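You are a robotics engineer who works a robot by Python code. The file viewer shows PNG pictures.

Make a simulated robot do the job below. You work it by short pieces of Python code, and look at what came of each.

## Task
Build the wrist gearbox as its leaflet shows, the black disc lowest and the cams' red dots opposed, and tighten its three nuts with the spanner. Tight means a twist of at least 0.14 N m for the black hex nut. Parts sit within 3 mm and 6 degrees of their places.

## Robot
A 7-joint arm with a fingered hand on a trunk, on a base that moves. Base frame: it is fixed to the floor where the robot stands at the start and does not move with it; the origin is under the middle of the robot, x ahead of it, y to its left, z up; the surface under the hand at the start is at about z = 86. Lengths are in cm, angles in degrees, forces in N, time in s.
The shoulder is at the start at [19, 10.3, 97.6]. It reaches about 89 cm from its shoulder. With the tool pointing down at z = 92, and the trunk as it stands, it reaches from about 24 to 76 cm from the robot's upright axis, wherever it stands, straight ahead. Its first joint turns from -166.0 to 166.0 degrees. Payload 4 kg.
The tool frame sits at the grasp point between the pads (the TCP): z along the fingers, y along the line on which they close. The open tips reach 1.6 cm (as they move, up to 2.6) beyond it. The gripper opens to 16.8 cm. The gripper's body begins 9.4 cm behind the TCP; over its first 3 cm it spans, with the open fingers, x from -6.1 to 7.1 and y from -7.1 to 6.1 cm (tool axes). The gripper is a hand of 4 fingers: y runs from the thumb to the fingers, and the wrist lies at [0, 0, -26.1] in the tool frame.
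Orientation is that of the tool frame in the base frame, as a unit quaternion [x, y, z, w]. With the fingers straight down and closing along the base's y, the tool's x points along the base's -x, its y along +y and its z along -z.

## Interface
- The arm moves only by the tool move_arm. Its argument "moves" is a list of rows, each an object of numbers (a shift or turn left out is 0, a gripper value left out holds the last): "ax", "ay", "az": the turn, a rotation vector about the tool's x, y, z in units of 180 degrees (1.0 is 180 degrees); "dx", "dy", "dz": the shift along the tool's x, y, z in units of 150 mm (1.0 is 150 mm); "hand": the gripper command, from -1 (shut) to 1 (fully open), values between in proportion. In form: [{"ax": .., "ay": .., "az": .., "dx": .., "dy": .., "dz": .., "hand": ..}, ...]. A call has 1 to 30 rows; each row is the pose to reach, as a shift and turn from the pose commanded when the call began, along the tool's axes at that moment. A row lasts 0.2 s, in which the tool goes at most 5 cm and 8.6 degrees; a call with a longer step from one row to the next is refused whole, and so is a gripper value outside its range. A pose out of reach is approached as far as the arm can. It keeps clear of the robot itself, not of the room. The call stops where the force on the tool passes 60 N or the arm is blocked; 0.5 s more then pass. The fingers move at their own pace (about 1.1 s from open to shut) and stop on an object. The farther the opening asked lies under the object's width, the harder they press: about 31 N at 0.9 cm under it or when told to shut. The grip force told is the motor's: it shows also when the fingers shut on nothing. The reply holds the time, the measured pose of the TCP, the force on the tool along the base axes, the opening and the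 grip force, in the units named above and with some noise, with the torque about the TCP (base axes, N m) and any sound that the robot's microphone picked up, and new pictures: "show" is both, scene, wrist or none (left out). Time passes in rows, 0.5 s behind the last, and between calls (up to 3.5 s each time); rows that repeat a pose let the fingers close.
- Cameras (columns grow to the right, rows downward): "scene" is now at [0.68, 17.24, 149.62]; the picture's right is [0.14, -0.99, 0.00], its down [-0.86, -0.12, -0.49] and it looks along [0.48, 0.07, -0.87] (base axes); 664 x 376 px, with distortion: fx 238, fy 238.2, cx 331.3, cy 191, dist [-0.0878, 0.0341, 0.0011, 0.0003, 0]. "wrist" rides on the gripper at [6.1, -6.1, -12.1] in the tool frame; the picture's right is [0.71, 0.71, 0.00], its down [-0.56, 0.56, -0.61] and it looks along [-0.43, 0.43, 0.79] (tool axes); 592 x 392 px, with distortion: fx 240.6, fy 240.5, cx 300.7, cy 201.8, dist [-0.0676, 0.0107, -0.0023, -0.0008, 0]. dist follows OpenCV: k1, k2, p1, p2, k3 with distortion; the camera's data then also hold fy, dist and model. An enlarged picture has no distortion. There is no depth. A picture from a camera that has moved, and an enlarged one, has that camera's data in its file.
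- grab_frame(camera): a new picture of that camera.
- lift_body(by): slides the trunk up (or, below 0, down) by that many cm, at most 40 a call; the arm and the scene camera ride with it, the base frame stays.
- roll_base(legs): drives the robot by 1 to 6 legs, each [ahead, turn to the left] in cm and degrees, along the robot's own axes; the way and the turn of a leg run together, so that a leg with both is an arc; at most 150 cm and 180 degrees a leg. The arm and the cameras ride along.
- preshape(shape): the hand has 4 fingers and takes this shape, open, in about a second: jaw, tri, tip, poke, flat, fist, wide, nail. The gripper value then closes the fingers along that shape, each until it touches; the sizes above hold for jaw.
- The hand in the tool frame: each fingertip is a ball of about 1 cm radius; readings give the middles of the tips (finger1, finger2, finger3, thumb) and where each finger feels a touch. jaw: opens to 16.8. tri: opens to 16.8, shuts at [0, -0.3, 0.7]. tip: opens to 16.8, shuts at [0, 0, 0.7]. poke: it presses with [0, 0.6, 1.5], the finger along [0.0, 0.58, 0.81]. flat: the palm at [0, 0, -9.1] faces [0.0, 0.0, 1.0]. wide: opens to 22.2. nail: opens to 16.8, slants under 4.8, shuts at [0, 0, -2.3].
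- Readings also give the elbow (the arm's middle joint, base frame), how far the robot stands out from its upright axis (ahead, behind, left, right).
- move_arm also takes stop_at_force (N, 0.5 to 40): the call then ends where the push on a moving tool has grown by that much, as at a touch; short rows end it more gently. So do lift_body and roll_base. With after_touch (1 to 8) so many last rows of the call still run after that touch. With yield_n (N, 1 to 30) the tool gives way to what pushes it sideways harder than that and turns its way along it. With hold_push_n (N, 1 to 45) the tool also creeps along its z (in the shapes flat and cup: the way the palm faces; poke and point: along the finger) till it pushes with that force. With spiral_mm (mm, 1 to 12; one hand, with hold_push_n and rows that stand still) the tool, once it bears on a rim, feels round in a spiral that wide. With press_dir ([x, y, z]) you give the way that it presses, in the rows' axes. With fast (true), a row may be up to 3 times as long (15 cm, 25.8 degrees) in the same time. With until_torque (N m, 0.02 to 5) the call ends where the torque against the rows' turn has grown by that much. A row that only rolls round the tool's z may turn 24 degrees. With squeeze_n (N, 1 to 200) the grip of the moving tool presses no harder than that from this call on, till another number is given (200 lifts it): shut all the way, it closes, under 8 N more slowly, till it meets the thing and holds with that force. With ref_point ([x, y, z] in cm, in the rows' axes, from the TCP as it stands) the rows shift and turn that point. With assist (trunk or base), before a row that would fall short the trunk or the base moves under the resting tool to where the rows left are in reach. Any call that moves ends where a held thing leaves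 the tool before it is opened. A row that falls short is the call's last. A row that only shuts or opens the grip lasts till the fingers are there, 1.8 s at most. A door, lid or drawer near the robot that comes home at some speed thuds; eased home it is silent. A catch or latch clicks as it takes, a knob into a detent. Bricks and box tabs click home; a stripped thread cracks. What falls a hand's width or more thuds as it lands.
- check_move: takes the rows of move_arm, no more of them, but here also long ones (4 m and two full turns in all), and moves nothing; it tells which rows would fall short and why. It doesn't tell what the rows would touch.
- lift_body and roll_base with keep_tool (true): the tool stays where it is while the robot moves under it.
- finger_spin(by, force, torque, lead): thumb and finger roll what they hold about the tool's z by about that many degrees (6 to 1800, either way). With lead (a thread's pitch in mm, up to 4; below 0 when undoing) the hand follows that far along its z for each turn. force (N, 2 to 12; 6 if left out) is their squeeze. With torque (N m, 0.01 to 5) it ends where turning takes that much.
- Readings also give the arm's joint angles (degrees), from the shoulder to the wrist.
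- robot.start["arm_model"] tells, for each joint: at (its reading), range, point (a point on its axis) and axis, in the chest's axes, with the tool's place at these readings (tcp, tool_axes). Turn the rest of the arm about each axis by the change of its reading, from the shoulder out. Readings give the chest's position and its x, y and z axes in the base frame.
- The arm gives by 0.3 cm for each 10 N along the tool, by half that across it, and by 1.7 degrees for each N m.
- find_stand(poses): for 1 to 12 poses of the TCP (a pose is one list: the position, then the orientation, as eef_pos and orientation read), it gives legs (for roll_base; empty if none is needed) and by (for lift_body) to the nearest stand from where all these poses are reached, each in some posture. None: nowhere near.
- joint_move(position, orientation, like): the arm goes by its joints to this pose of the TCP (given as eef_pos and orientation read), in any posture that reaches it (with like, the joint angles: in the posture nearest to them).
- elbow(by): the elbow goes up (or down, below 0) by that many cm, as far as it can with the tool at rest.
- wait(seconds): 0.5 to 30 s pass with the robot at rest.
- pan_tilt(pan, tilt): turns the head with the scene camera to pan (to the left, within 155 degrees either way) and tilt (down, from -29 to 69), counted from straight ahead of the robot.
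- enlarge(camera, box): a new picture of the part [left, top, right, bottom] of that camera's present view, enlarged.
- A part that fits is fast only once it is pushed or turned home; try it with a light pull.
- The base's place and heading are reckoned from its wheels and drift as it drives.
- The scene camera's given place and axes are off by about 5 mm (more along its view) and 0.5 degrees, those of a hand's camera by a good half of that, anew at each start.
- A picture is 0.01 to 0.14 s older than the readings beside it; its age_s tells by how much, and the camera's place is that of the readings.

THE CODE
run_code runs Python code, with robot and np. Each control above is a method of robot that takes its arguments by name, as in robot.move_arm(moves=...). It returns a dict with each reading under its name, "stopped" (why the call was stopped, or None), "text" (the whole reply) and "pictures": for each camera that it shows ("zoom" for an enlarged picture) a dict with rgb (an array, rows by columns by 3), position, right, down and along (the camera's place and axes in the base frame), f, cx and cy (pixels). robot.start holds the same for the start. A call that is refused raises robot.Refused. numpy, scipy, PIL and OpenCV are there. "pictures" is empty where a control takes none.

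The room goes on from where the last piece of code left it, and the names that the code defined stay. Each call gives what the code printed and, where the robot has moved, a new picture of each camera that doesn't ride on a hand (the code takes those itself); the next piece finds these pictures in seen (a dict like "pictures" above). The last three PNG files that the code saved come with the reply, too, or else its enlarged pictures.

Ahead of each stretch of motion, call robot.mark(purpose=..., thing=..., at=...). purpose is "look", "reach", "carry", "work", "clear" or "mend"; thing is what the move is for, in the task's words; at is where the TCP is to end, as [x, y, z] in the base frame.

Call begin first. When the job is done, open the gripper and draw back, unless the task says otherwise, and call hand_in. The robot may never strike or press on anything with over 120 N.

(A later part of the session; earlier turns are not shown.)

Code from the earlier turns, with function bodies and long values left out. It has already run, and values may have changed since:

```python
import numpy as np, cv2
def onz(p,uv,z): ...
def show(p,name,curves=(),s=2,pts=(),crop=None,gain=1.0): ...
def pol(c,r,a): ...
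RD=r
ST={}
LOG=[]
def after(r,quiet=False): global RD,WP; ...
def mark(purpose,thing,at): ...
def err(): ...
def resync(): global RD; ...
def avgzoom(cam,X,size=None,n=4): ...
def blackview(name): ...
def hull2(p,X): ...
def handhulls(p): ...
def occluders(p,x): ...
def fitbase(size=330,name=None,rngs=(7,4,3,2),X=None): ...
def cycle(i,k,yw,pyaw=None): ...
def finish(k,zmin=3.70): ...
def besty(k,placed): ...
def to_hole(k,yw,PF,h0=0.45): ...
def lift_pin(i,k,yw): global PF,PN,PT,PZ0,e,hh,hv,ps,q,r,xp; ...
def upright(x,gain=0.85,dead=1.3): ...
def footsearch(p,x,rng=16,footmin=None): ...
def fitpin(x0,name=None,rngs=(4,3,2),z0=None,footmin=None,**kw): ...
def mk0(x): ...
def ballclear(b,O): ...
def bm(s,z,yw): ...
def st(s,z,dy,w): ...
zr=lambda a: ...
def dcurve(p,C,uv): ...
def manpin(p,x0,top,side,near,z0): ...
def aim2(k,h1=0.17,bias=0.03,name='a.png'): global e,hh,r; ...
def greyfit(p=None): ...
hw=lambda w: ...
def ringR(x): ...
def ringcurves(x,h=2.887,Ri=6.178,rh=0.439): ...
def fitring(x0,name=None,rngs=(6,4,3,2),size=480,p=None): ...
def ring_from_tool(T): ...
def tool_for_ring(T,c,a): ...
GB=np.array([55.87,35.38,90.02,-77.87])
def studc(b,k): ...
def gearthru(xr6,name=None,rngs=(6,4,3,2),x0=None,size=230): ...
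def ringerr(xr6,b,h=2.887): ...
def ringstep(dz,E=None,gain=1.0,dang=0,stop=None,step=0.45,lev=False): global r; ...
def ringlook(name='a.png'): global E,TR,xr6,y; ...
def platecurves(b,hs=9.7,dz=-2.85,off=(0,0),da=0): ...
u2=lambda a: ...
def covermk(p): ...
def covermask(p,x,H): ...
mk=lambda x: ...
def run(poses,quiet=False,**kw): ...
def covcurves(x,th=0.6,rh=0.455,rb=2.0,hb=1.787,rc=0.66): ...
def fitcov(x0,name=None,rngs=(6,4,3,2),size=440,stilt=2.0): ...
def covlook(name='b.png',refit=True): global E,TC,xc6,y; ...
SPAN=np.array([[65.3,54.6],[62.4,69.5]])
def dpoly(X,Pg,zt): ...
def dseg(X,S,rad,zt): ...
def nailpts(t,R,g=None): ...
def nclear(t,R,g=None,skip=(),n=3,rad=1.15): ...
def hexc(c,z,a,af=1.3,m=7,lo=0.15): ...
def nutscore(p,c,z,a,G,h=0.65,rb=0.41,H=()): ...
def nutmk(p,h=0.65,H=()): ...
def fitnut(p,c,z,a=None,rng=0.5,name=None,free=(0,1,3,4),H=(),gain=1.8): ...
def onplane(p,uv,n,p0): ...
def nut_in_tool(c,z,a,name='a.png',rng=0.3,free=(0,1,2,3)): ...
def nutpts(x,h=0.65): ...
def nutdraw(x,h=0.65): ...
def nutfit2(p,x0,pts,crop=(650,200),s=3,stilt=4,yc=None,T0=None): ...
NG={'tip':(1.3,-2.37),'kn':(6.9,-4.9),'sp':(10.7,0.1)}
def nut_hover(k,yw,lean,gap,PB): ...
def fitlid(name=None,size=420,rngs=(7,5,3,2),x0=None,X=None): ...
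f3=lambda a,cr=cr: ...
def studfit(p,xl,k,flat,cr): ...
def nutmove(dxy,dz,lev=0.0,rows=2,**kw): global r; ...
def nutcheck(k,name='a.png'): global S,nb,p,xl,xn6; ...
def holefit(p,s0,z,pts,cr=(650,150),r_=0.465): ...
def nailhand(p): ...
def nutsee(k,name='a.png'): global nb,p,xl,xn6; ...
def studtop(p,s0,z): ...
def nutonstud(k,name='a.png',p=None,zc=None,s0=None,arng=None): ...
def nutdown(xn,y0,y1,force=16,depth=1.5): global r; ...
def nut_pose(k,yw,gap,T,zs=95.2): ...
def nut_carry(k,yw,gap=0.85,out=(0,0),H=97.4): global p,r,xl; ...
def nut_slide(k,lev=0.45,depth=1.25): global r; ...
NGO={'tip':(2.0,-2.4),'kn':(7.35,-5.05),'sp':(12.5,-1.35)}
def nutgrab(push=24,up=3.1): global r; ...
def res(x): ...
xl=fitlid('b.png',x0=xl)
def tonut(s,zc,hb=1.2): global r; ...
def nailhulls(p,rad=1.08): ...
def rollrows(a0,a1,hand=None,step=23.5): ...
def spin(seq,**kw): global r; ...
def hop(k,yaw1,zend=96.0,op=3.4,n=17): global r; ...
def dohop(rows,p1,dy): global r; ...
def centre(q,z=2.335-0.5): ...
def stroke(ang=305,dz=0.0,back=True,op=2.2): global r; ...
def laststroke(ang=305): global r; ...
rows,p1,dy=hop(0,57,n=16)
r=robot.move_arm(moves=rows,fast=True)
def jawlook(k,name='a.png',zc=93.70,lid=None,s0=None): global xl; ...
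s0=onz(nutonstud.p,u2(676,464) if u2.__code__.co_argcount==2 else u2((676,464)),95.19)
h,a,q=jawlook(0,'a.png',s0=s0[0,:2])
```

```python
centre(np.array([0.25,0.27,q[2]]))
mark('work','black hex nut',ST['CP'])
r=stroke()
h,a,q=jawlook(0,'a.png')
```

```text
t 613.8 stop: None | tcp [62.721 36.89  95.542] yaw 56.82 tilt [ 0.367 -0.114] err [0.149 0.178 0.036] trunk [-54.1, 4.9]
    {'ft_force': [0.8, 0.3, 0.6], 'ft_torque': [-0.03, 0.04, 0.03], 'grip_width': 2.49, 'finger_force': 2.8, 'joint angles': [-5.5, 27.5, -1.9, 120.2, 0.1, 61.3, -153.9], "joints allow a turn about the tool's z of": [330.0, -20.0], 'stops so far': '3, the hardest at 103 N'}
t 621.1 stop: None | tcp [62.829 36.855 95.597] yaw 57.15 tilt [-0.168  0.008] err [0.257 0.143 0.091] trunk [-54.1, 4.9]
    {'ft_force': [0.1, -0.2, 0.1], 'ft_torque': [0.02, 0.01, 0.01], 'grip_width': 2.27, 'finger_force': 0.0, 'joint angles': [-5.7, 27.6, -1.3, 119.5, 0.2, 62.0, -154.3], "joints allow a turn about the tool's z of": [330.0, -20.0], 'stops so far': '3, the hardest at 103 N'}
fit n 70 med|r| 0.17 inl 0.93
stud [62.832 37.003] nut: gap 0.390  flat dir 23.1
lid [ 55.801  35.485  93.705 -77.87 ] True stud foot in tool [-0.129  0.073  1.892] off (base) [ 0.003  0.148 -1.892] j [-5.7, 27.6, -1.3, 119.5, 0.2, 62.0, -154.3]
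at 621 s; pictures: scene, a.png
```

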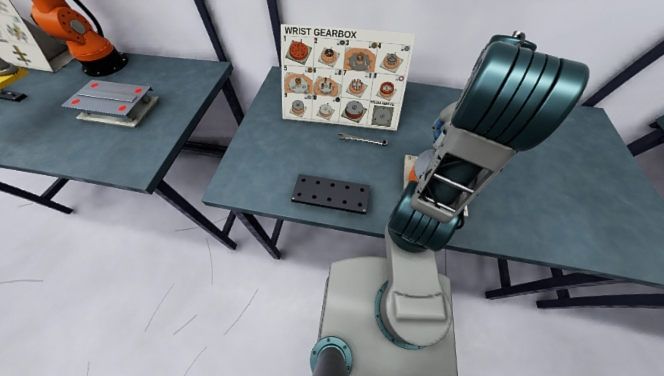

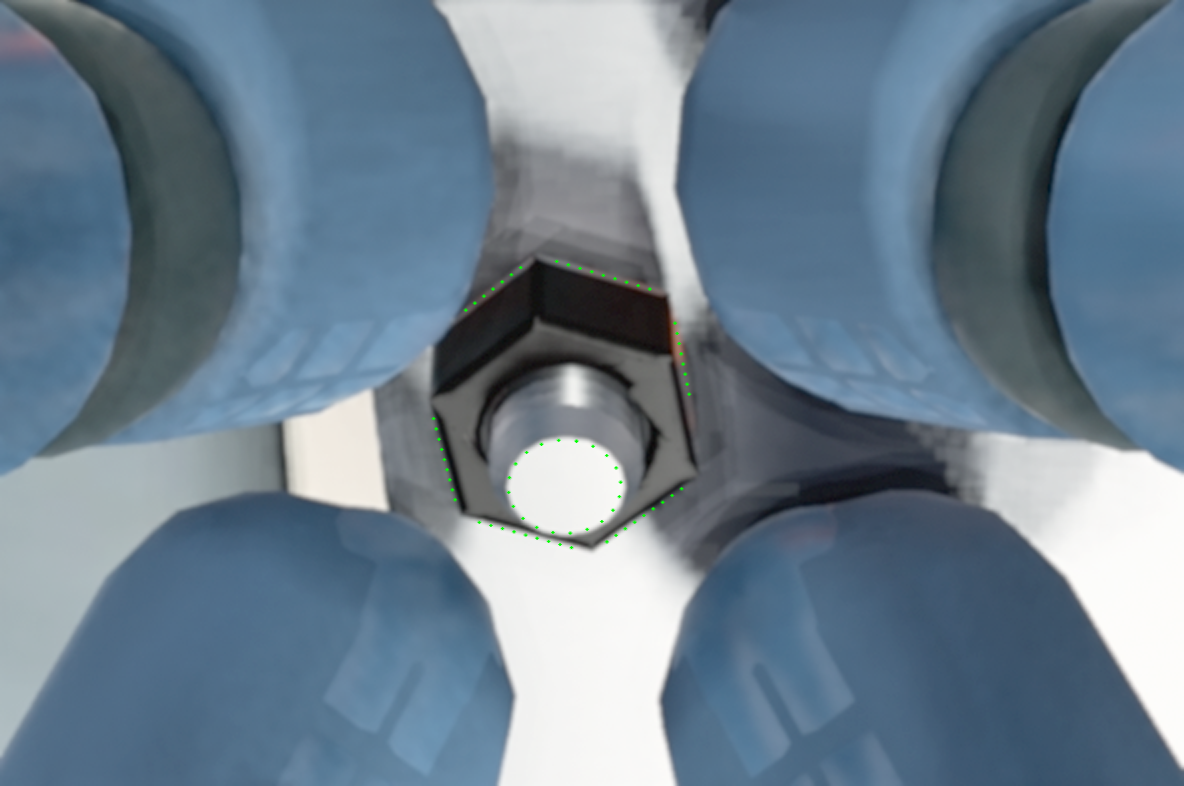

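```python
for i in range(3):
    r=stroke(dz=0.04)
    if r['stopped']: break
    h,a,q=jawlook(0,'abc'[i]+'.png')
    if abs(q[0]+0.085)>0.35 or abs(q[1]-0.085)>0.35: break
```

```text
t 628.6 stop: None | tcp [62.58  36.703 95.499] yaw 57.36 tilt [-0.158 -0.111] err [ 0.008 -0.009  0.033] trunk [-54.1, 4.9]
    {'ft_force': [1.0, -0.3, -0.4], 'ft_torque': [0.0, 0.0, -0.01], 'grip_width': 2.33, 'finger_force': 0.0, 'joint angles': [-6.2, 28.6, -1.3, 119.4, 0.2, 62.1, -154.9], "joints allow a turn about the tool's z of": [330.0, -20.0], 'stops so far': '3, the hardest at 103 N'}
fit n 74 med|r| 0.14 inl 0.95
stud [62.667 36.919] nut: gap 0.328  flat dir 34.8
lid [ 55.645  35.4    93.597 -77.87 ] True stud foot in tool [-0.235  0.041  1.901] off (base) [ 0.087  0.216 -1.902] j [-6.2, 28.6, -1.3, 119.4, 0.2, 62.1, -154.9]
t 636.0 stop: None | tcp [62.634 36.765 95.48 ] yaw 57.30 tilt [-0.083 -0.017] err [0.062 0.053 0.054] trunk [-54.1, 4.9]
    {'ft_force': [-0.5, 0.5, 0.3], 'ft_torque': [-0.01, -0.01, 0.01], 'grip_width': 2.09, 'finger_force': 0.0, 'joint angles': [-6.4, 28.6, -1.2, 119.6, 0.3, 61.8, -154.9], "joints allow a turn about the tool's z of": [330.0, -20.0], 'stops so far': '3, the hardest at 103 N'}
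fit n 66 med|r| 0.16 inl 0.94
stud [62.71  36.912] nut: gap 0.253  flat dir 8.9
lid [ 55.689  35.407  93.685 -77.87 ] True stud foot in tool [-0.167  0.014  1.795] off (base) [ 0.076  0.147 -1.795] j [-6.4, 28.6, -1.2, 119.6, 0.3, 61.8, -154.9]
t 643.7 stop: None | tcp [62.801 36.696 95.485] yaw 56.95 tilt [-0.25  -0.017] err [ 0.229 -0.016  0.1  ] trunk [-54.1, 4.9]
    {'ft_force': [0.0, -0.8, -0.4], 'ft_torque': [-0.01, -0.03, -0.02], 'grip_width': 2.15, 'finger_force': 0.2, 'joint angles': [-6.8, 29.4, -0.9, 119.2, 0.2, 61.8, -154.9], "joints allow a turn about the tool's z of": [330.0, -20.0], 'stops so far': '3, the hardest at 103 N'}
fit n 72 med|r| 0.15 inl 0.97
stud [62.793 36.924] nut: gap 0.171  flat dir 18.2
lid [ 55.751  35.428  93.707 -77.87 ] True stud foot in tool [-0.191  0.125  1.779] off (base) [-0.008  0.227 -1.779] j [-6.8, 29.4, -0.9, 119.2, 0.2, 61.8, -154.9]
at 644 s; pictures: scene, a.png, b.png, c.png
```

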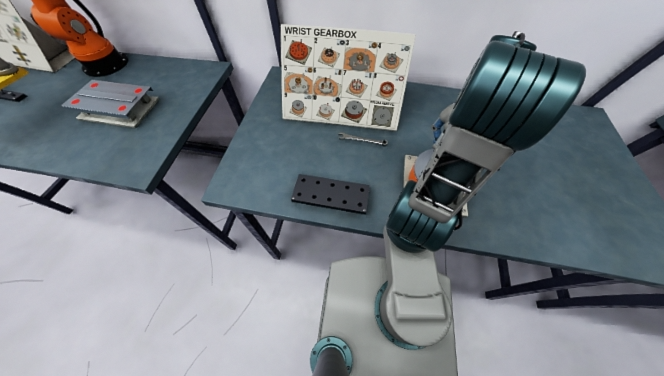

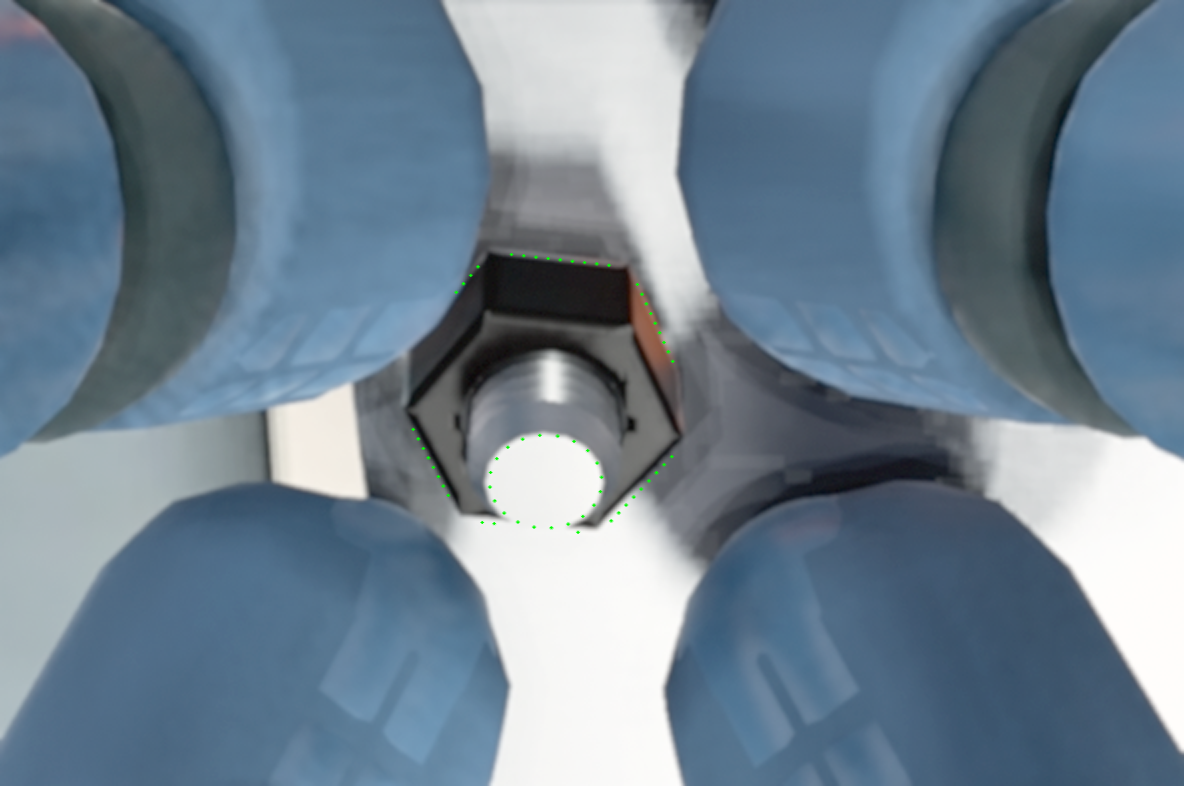

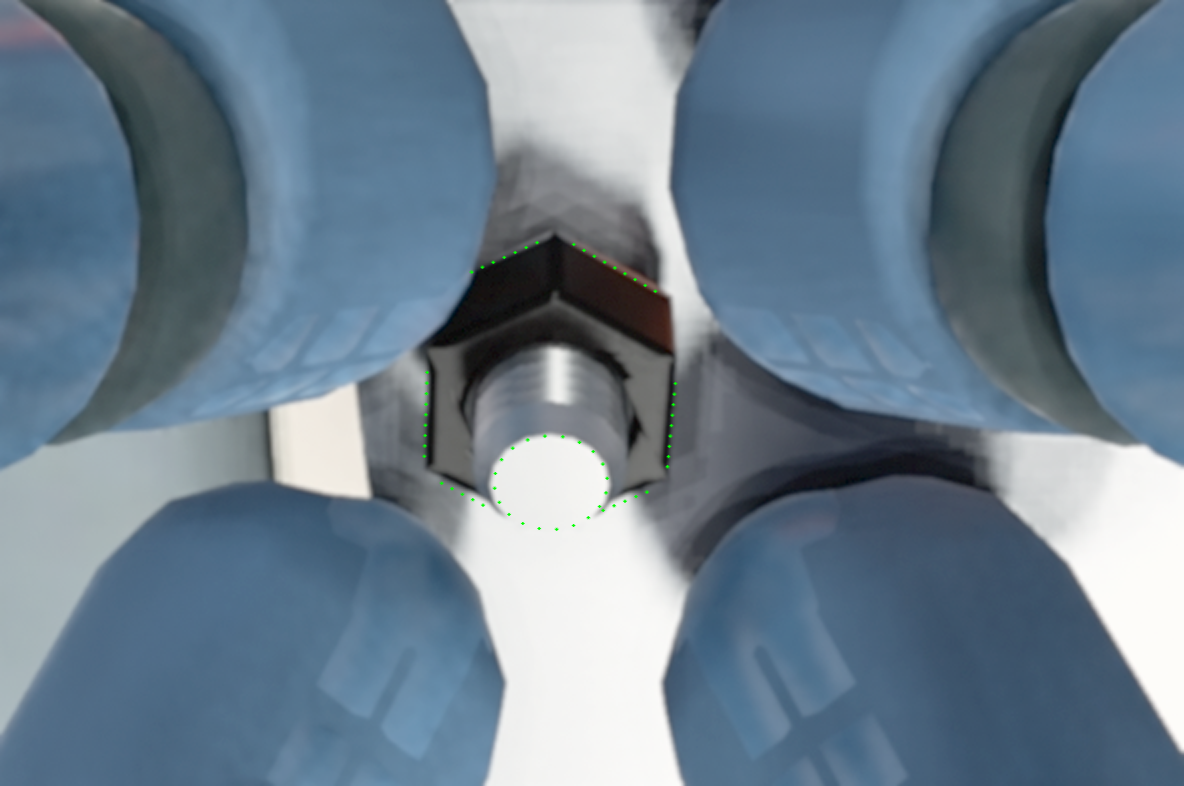

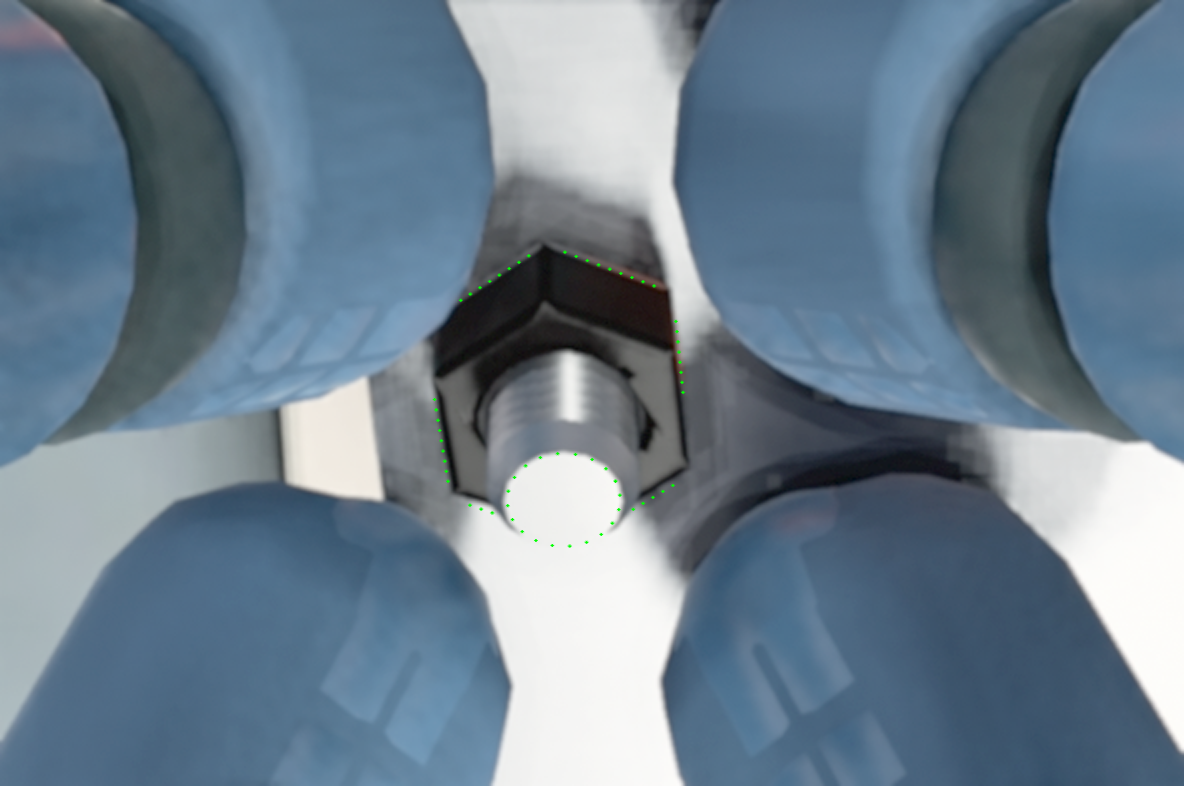

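```python
NP=[(nutonstud.p,nutonstud.s.copy(),xl.copy())]
r=stroke(dz=0.0)
h,a,q=jawlook(0,'a.png'); NP.append((nutonstud.p,nutonstud.s.copy(),xl.copy()))
```

```text
t 651.0 stop: None | tcp [62.691 36.804 95.409] yaw 57.11 tilt [-0.096  0.042] err [0.119 0.092 0.023] trunk [-54.1, 4.9]
    {'ft_force': [0.1, 0.4, -0.5], 'ft_torque': [-0.03, 0.03, -0.02], 'grip_width': 2.22, 'finger_force': 0.1, 'joint angles': [-7.9, 31.0, -0.7, 118.9, 0.0, 62.0, -155.3], "joints allow a turn about the tool's z of": [330.0, -20.0], 'stops so far': '3, the hardest at 103 N'}
fit n 67 med|r| 0.17 inl 0.94
stud [62.731 36.917] nut: gap 0.066  flat dir 36.7
lid [ 55.688  35.408  93.625 -77.87 ] True stud foot in tool [-0.117  0.024  1.785] off (base) [ 0.04   0.113 -1.785] j [-7.9, 31.0, -0.7, 118.9, 0.0, 62.0, -155.3]
at 651 s; pictures: scene, a.png
```

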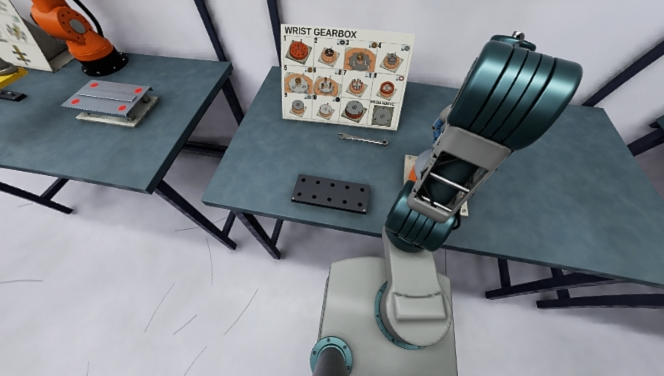

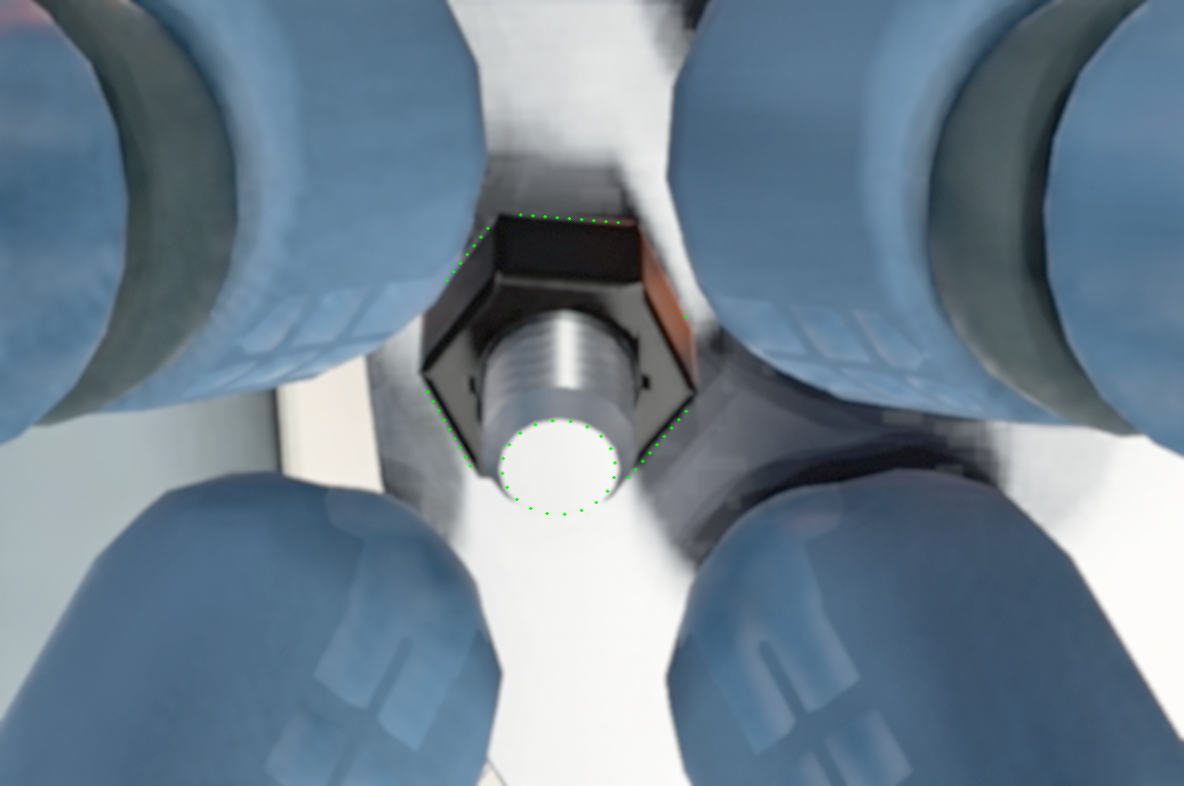

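```python
r=laststroke()
h,a,q=jawlook(0,'a.png'); NP.append((nutonstud.p,nutonstud.s.copy(),xl.copy()))
```

```text
t 655.8 stop: None | tcp [62.758 36.735 95.844] yaw 111.97 tilt [0.032 0.143] err [ 0.186  0.023 -0.042] trunk [-54.1, 4.9]
    {'ft_force': [-1.1, -0.4, -0.1], 'ft_torque': [-0.03, 0.02, 0.01], 'grip_width': 3.4, 'finger_force': 0.1, 'joint angles': [-31.8, 63.5, 9.2, 106.1, -0.5, 64.7, 141.7], "joints allow a turn about the tool's z of": [30.0, -330.0], 'stops so far': '3, the hardest at 103 N'}
fit n 38 med|r| 0.09 inl 0.79
stud [62.763 36.781] nut: gap 0.023  flat dir 35.9
lid [ 55.722  35.28   93.681 -77.87 ] True stud foot in tool [-0.036 -0.019  2.163] off (base) [ 0.005  0.046 -2.163] j [-31.8, 63.5, 9.2, 106.1, -0.5, 64.7, 141.7]
at 656 s; pictures: scene, a.png
```

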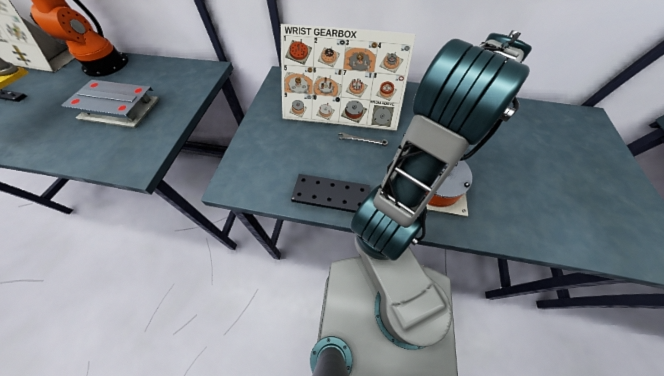

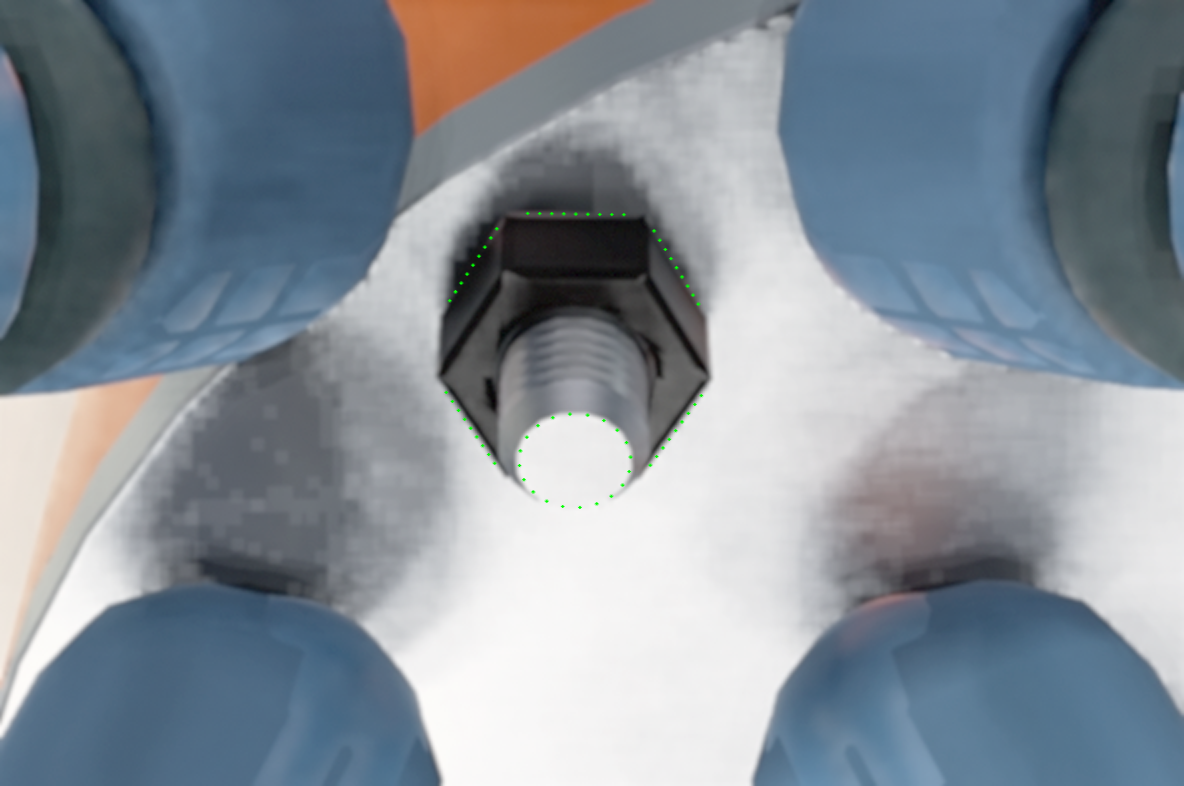

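```python
print(SPAN)
ps=avgzoom('scene',np.array([63.9,62,86.4]),66,n=8); show(ps,'a.png',s=2,gain=1.3); print(ps['rgb'].shape,ps['f'])
print(NG,NGO)
pl=avgzoom('scene',np.array([72,58,92]),66,n=8); show(pl,'b.png',s=2)
```

```text
[[65.3 54.6]
 [62.4 69.5]]
(377, 664, 3) 2358.9
{'tip': (1.3, -2.37), 'kn': (6.9, -4.9), 'sp': (10.7, 0.1)} {'tip': (2.0, -2.4), 'kn': (7.35, -5.05), 'sp': (12.5, -1.35)}
at 656 s; pictures: a.png, b.png
```

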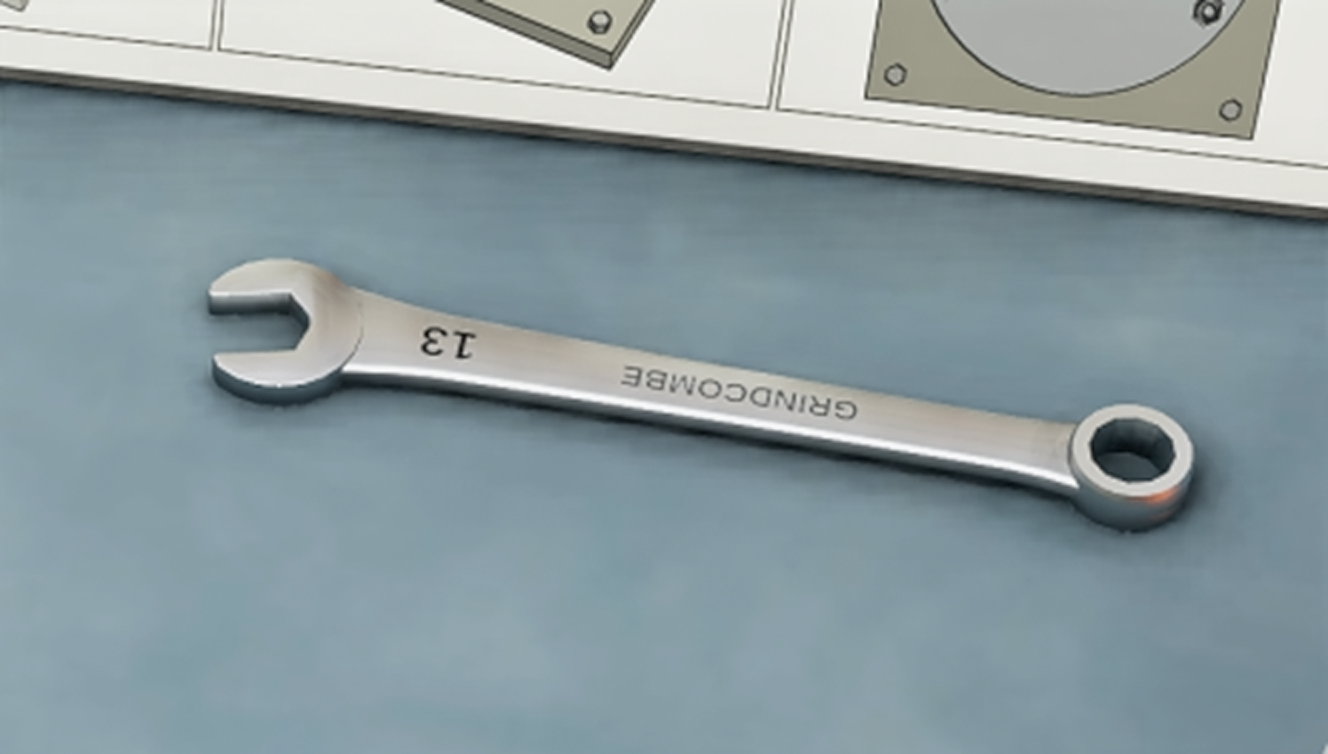

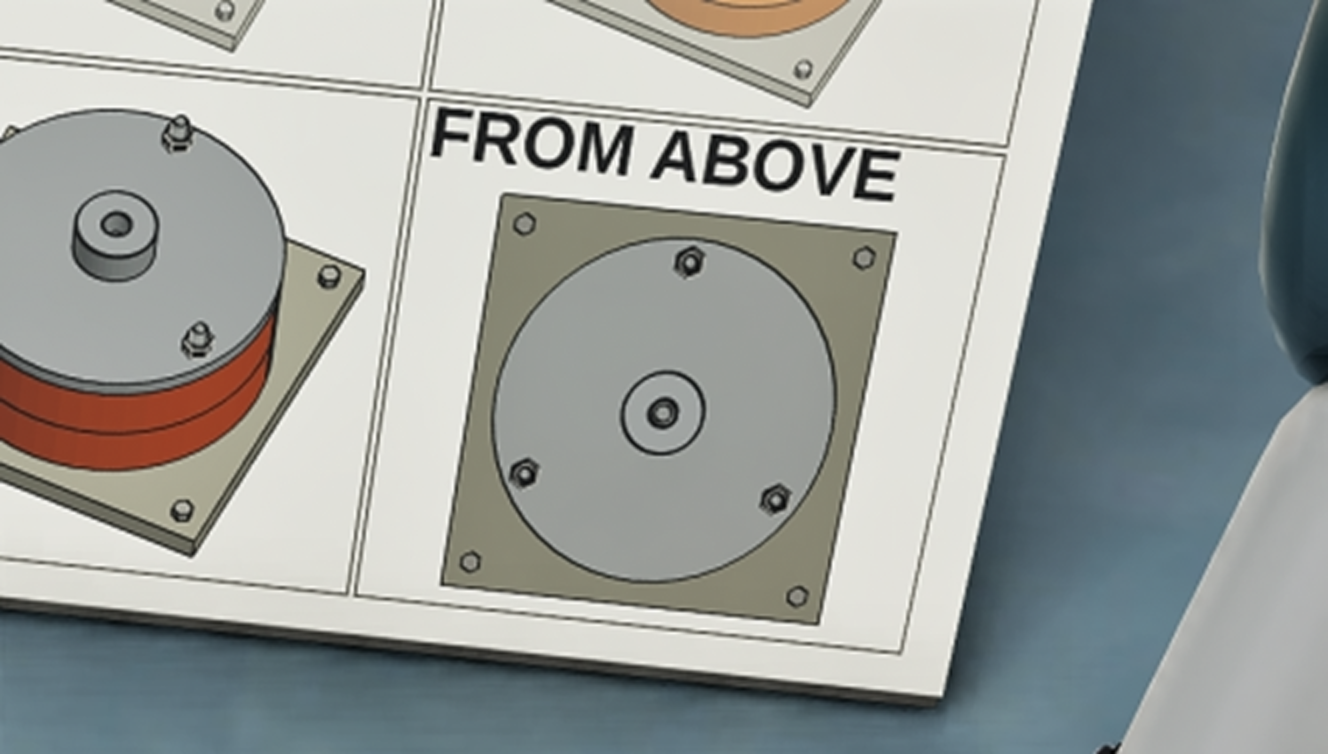

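```python
print(len(LOG))
for i,(d,M,cp,cr) in enumerate(LOG):
    if d.get('shape') in('nail',):
        F=np.array(d['fingertips']); print(i,d.get('t'),'w %.2f f %.1f'%(d['grip_width'],d['finger_force']),'f1',F[0,[0,2]],'f3',F[2,[0,2]],'f2',F[1,1:],'th',F[3,1:],'Fz',d['ft_force'][2],'z %.2f'%M[0][2],[None if t is None else t for t in (d.get('touch') or [])])
```

```text
96.34 [None, [0.16, 4.87, 0.72], None, [0.07, -4.96, 0.58]]
15 44.3 w 8.96 f 20.0 f1 [11.03 -0.14] f3 [-9.87  0.46] f2 [5.36 0.7 ] th [-5.54  0.66] Fz -4.2 z 92.25 [None, [0.13, 4.86, 0.72], None, [-0.01, -4.9, 0.64]]
16 46.7 w 8.96 f 20.0 f1 [11.03 -0.14] f3 [-9.87  0.46] f2 [5.36 0.7 ] th [-5.54  0.66] Fz -3.4 z 91.78 [None, [0.11, 4.79, 0.83], None, [-0.13, -4.89, 0.59]]
17 47.9 w 8.74 f 2.5 f1 [11.49 -0.36] f3 [-10.6    0.06] f2 [5.08 0.58] th [-5.4   0.74] Fz 1.7 z 91.93 [None, [0.24, 4.51, 1.04], None, [-0.01, -4.9, 0.99]]
18 49.3 w 8.39 f 5.2 f1 [11.17 -0.26] f3 [-11.17  -0.28] f2 [4.92 0.63] th [-5.27  0.55] Fz 3.6 z 91.98 [None, [0.21, 4.47, 1.06], None, [-0.04, -4.95, 1.0]]
19 51.4 w 10.24 f 0.0 f1 [12.55 -1.33] f3 [-12.37  -1.26] f2 [6.09 0.71] th [-6.07  0.63] Fz 0.1 z 91.80 []
20 53.2 w 10.16 f 0.0 f1 [12.55 -1.33] f3 [-12.37  -1.26] f2 [5.97 0.73] th [-6.07  0.63] Fz 0.7 z 91.76 [None, [-0.61, 6.45, 1.81], None, None]
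21 54.7 w 6.95 f 17.2 f1 [10.66  0.02] f3 [-10.58   0.09] f2 [3.39 0.16] th [-3.9   0.07] Fz 1.8 z 92.25 [None, None, None, [0.14, -4.02, 1.11]]
22 55.2 w 6.97 f 0.0 f1 [12.2  -1.05] f3 [-12.15  -1.09] f2 [3.54 0.26] th [-4.5   0.51] Fz 6.8 z 92.38 [None, [-0.58, 3.65, 1.24], None, [-0.29, -4.58, 1.08]]
23 56.7 w 10.12 f 0.1 f1 [12.34 -1.3 ] f3 [-12.33  -1.3 ] f2 [5.95 0.78] th [-6.01  0.59] Fz -0.9 z 92.69 []
24 59.6 w 10.21 f 0.0 f1 [12.34 -1.3 ] f3 [-12.33  -1.3 ] f2 [5.95 0.78] th [-6.15  0.78] Fz 1.7 z 91.90 [None, None, None, [-0.08, -5.78, 1.11]]
25 61.5 w 10.17 f 0.0 f1 [12.34 -1.3 ] f3 [-12.33  -1.3 ] f2 [5.95 0.78] th [-6.15  0.78] Fz 6.8 z 91.87 [None, None, None, [-0.05, -6.03, 1.12]]
26 62.7 w 10.17 f 0.1 f1 [12.34 -1.3 ] f3 [-12.33  -1.3 ] f2 [5.95 0.78] th [-6.01  0.72] Fz -0.3 z 91.89 []
27 64.2 w 10.22 f 0.1 f1 [12.34 -1.3 ] f3 [-12.33  -1.3 ] f2 [5.95 0.78] th [-6.01  0.72] Fz 0.9 z 91.69 [None, [-0.59, 6.49, 1.67], None, [-0.35, -5.28, 0.82]]
28 66.1 w 10.21 f 0.0 f1 [12.34 -1.3 ] f3 [-12.33  -1.3 ] f2 [5.95 0.78] th [-6.01  0.72] Fz 25.1 z 91.68 [None, None, None, [-0.01, -5.67, 0.83]]
29 66.6 w 10.12 f 0.1 f1 [12.34 -1.3 ] f3 [-12.33  -1.3 ] f2 [5.95 0.78] th [-6.11  0.6 ] Fz 3.1 z 91.68 [None, [-0.58, 6.42, 1.66], None, [0.02, -5.71, 0.97]]
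30 68.4 w 10.22 f 0.0 f1 [12.34 -1.3 ] f3 [-12.33  -1.3 ] f2 [6.1 0.7] th [-5.93  0.72] Fz -0.4 z 98.54 []
42 91.2 w 16.73 f 0.0 f1 [11.57 -0.57] f3 [-11.48  -0.59] f2 [9.17 0.71] th [-9.26  0.75] Fz 1.0 z 94.51 []
43 92.7 w 7.55 f 0.1 f1 [12.43 -1.34] f3 [-12.32  -1.31] f2 [4.89 0.56] th [-4.58  0.5 ] Fz -0.1 z 90.45 []
259 451.3 w 16.81 f 0.0 f1 [11.67 -0.6 ] f3 [-11.81  -0.83] f2 [9.21 0.72] th [-9.23  0.78] Fz 0.5 z 99.35 []
260 455.5 w 2.48 f 0.1 f1 [12.42 -1.18] f3 [-12.37  -1.2 ] f2 [ 2.1  -2.34] th [-2.22 -2.41] Fz -0.1 z 89.40 []
261 456.8 w 2.49 f 0.1 f1 [12.39 -1.3 ] f3 [-12.37  -1.2 ] f2 [ 2.1  -2.34] th [-2.22 -2.41] Fz -0.2 z 86.18 []
262 459.4 w 2.49 f 0.1 f1 [12.65 -1.53] f3 [-12.37  -1.2 ] f2 [ 2.1  -2.34] th [-2.22 -2.41] Fz 2.5 z 85.12 [[12.67, -0.01, -0.71], None, None, None]
263 461.2 w 2.49 f 0.1 f1 [12.28 -1.17] f3 [-12.37  -1.2 ] f2 [ 2.1  -2.34] th [-2.22 -2.41] Fz 4.0 z 84.96 [[12.21, 0.01, -0.41], None, None, None]
264 462.1 w 2.49 f 0.0 f1 [12.31 -1.06] f3 [-12.37  -1.2 ] f2 [ 2.1  -2.34] th [-2.22 -2.41] Fz 0.3 z 84.90 []
265 463.2 w 2.40 f 0.0 f1 [12.41 -1.16] f3 [-12.37  -1.2 ] f2 [ 2.1  -2.34] th [-2.16 -2.36] Fz 3.8 z 84.61 [None, [-0.62, 1.57, -1.45], None, [-0.61, -1.73, -1.35]]
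266 464.1 w 0.71 f 5.1 f1 [12.41 -1.16] f3 [-12.37  -1.2 ] f2 [ 1.36 -2.26] th [-1.33 -2.4 ] Fz 2.2 z 84.65 [None, [-0.18, 0.78, -1.82], None, [0.06, -0.56, -1.91]]
267 465.0 w 0.58 f 5.4 f1 [10.65  0.1 ] f3 [-10.72   0.08] f2 [ 1.3  -2.33] th [-1.22 -2.43] Fz 0.1 z 86.11 [None, [-0.09, 0.69, -1.49], [-9.71, 0.68, -1.14], [0.03, -0.57, -1.55]]
268 469.8 w 0.49 f 4.7 f1 [10.2   0.25] f3 [-10.28   0.13] f2 [ 1.3  -2.33] th [-1.04 -2.41] Fz -0.1 z 95.04 [None, [0.0, 0.68, -1.46], None, [-0.05, -0.63, -1.5]]
269 470.5 w 0.49 f 5.1 f1 [10.2   0.25] f3 [-10.28   0.13] f2 [ 1.3  -2.33] th [-1.04 -2.41] Fz 0.5 z 94.51 [None, [-0.06, 0.75, -1.46], None, [0.03, -0.62, -1.52]]
270 472.2 w 0.49 f 4.8 f1 [10.2   0.25] f3 [-10.28   0.13] f2 [ 1.3  -2.33] th [-1.04 -2.41] Fz -1.0 z 93.84 [None, [0.0, 0.77, -1.47], None, [-0.02, -0.58, -1.45]]
271 473.6 w 0.49 f 5.0 f1 [10.2   0.25] f3 [-10.28   0.13] f2 [ 1.3  -2.33] th [-1.19 -2.27] Fz -0.2 z 93.39 [None, [0.18, 0.7, -1.34], None, [0.19, -0.63, -1.41]]
272 474.8 w 0.49 f 4.9 f1 [10.2   0.25] f3 [-10.28   0.13] f2 [ 1.3  -2.33] th [-1.19 -2.27] Fz -0.1 z 93.30 [None, [0.26, 0.7, -1.37], None, [0.23, -0.52, -1.4]]
273 476.1 w 2.54 f 0.1 f1 [12.26 -1.22] f3 [-12.36  -1.22] f2 [ 2.2  -2.52] th [-2.22 -2.41] Fz 0.0 z 93.29 []
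274 476.9 w 2.54 f 0.0 f1 [12.37 -1.29] f3 [-12.42  -1.29] f2 [ 2.2  -2.52] th [-2.22 -2.41] Fz 0.7 z 92.75 []
275 483.2 w 1.72 f 0.0 f1 [12.39 -1.21] f3 [-12.39  -1.2 ] f2 [ 1.76 -2.3 ] th [-1.83 -2.46] Fz 0.0 z 92.75 []
276 487.3 w 2.51 f 0.0 f1 [12.41 -1.3 ] f3 [-12.39  -1.2 ] f2 [ 2.15 -2.3 ] th [-2.23 -2.38] Fz 0.4 z 88.42 []
277 488.4 w 2.10 f 0.0 f1 [12.44 -1.1 ] f3 [-12.36  -1.32] f2 [ 1.93 -2.41] th [-1.97 -2.36] Fz -0.8 z 85.75 []
278 491.1 w 2.14 f 0.0 f1 [12.51 -1.37] f3 [-12.36  -1.32] f2 [ 1.93 -2.41] th [-1.97 -2.36] Fz 7.7 z 85.44 [[12.5, 0.04, -0.55], None, [-12.43, 0.07, -0.52], None]
279 493.0 w 2.14 f 0.1 f1 [12.51 -1.37] f3 [-12.7   -1.63] f2 [ 1.93 -2.41] th [-1.97 -2.36] Fz 26.8 z 85.12 [[12.53, 0.04, -0.69], None, [-12.67, 0.02, -0.84], None]
280 494.5 w 2.14 f 0.1 f1 [12.8  -1.64] f3 [-12.77  -1.62] f2 [ 1.93 -2.41] th [-1.97 -2.36] Fz 39.9 z 84.86 [[12.88, 0.02, -1.1], None, [-12.77, -0.02, -1.08], None]
281 495.6 w 0.93 f 5.4 f1 [13.06 -2.03] f3 [-13.26  -2.17] f2 [ 1.4  -2.39] th [-1.3 -2.4] Fz 39.9 z 84.49 [[13.12, -0.01, -1.38], [0.02, 0.69, -2.08], [-13.31, -0.02, -1.6], [0.02, -0.58, -2.05]]
282 497.3 w 0.74 f 4.8 f1 [11.18 -0.28] f3 [-11.31  -0.4 ] f2 [ 1.2 -2.4] th [-1.2  -2.43] Fz -0.1 z 86.92 [None, [0.2, 0.69, -1.63], None, [0.18, -0.63, -1.61]]
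283 501.7 w 0.58 f 5.3 f1 [10.21  0.38] f3 [-10.22   0.25] f2 [ 1.2 -2.4] th [-1.17 -2.42] Fz 0.5 z 95.03 [None, [0.18, 0.69, -1.52], None, [0.18, -0.62, -1.54]]
284 502.6 w 0.58 f 5.0 f1 [10.21  0.38] f3 [-10.22   0.25] f2 [ 1.2 -2.4] th [-1.17 -2.42] Fz 0.3 z 94.28 [None, [0.12, 0.65, -1.47], None, [0.21, -0.61, -1.52]]
285 505.1 w 0.55 f 2.7 f1 [11.13 -0.2 ] f3 [-11.64  -0.62] f2 [ 1.2 -2.4] th [-1.17 -2.42] Fz 0.3 z 93.33 [None, [0.12, 0.7, -1.45], None, [0.03, -0.65, -1.51]]
286 506.2 w 2.20 f 0.1 f1 [12.3  -1.13] f3 [-12.32  -1.21] f2 [ 2.03 -2.4 ] th [-2.05 -2.41] Fz -0.1 z 93.27 []
287 509.5 w 2.20 f 0.0 f1 [12.43 -1.21] f3 [-12.4   -1.24] f2 [ 2.03 -2.4 ] th [-2.05 -2.41] Fz 0.0 z 88.07 []
288 510.9 w 2.20 f 0.0 f1 [12.43 -1.21] f3 [-12.4   -1.24] f2 [ 2.03 -2.4 ] th [-2.05 -2.41] Fz 0.1 z 85.85 []
289 512.8 w 2.20 f 0.1 f1 [12.99 -1.91] f3 [-12.91  -1.82] f2 [ 2.03 -2.4 ] th [-2.05 -2.41] Fz 23.8 z 84.84 [[12.98, -0.03, -1.21], None, [-12.96, -0.01, -1.26], None]
290 514.1 w 0.80 f 5.3 f1 [12.99 -1.91] f3 [-13.06  -1.87] f2 [ 1.36 -2.5 ] th [-1.18 -2.32] Fz 23.1 z 84.76 [[12.99, -0.01, -1.2], [-0.11, 0.7, -1.93], [-13.04, -0.07, -1.29], [-0.05, -0.61, -1.89]]
291 515.6 w 0.64 f 4.9 f1 [10.9   0.01] f3 [-10.8   0.1] f2 [ 1.22 -2.52] th [-1.18 -2.32] Fz -1.0 z 87.94 [None, [-0.05, 0.62, -1.67], None, [0.03, -0.68, -1.52]]
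292 519.1 w 0.59 f 5.7 f1 [10.16  0.22] f3 [-10.09   0.31] f2 [ 1.22 -2.52] th [-1.29 -2.29] Fz 0.0 z 95.02 [None, [0.03, 0.57, -1.58], None, [0.03, -0.76, -1.34]]
293 520.0 w 0.58 f 4.9 f1 [10.16  0.22] f3 [-10.09   0.31] f2 [ 1.22 -2.52] th [-1.29 -2.29] Fz -0.5 z 94.36 [None, [-0.03, 0.62, -1.49], None, [-0.02, -0.69, -1.41]]
294 522.8 w 0.63 f 4.9 f1 [10.16  0.22] f3 [-10.09   0.31] f2 [ 1.18 -2.34] th [-1.18 -2.4 ] Fz 0.1 z 93.18 [None, [-0.03, 0.57, -1.5], None, [0.03, -0.68, -1.5]]
295 524.8 w 2.14 f 0.0 f1 [12.41 -1.28] f3 [-12.38  -1.14] f2 [ 2.   -2.28] th [-2.   -2.35] Fz 0.1 z 98.54 []
at 656 s; pictures: none, as the robot has not moved
```

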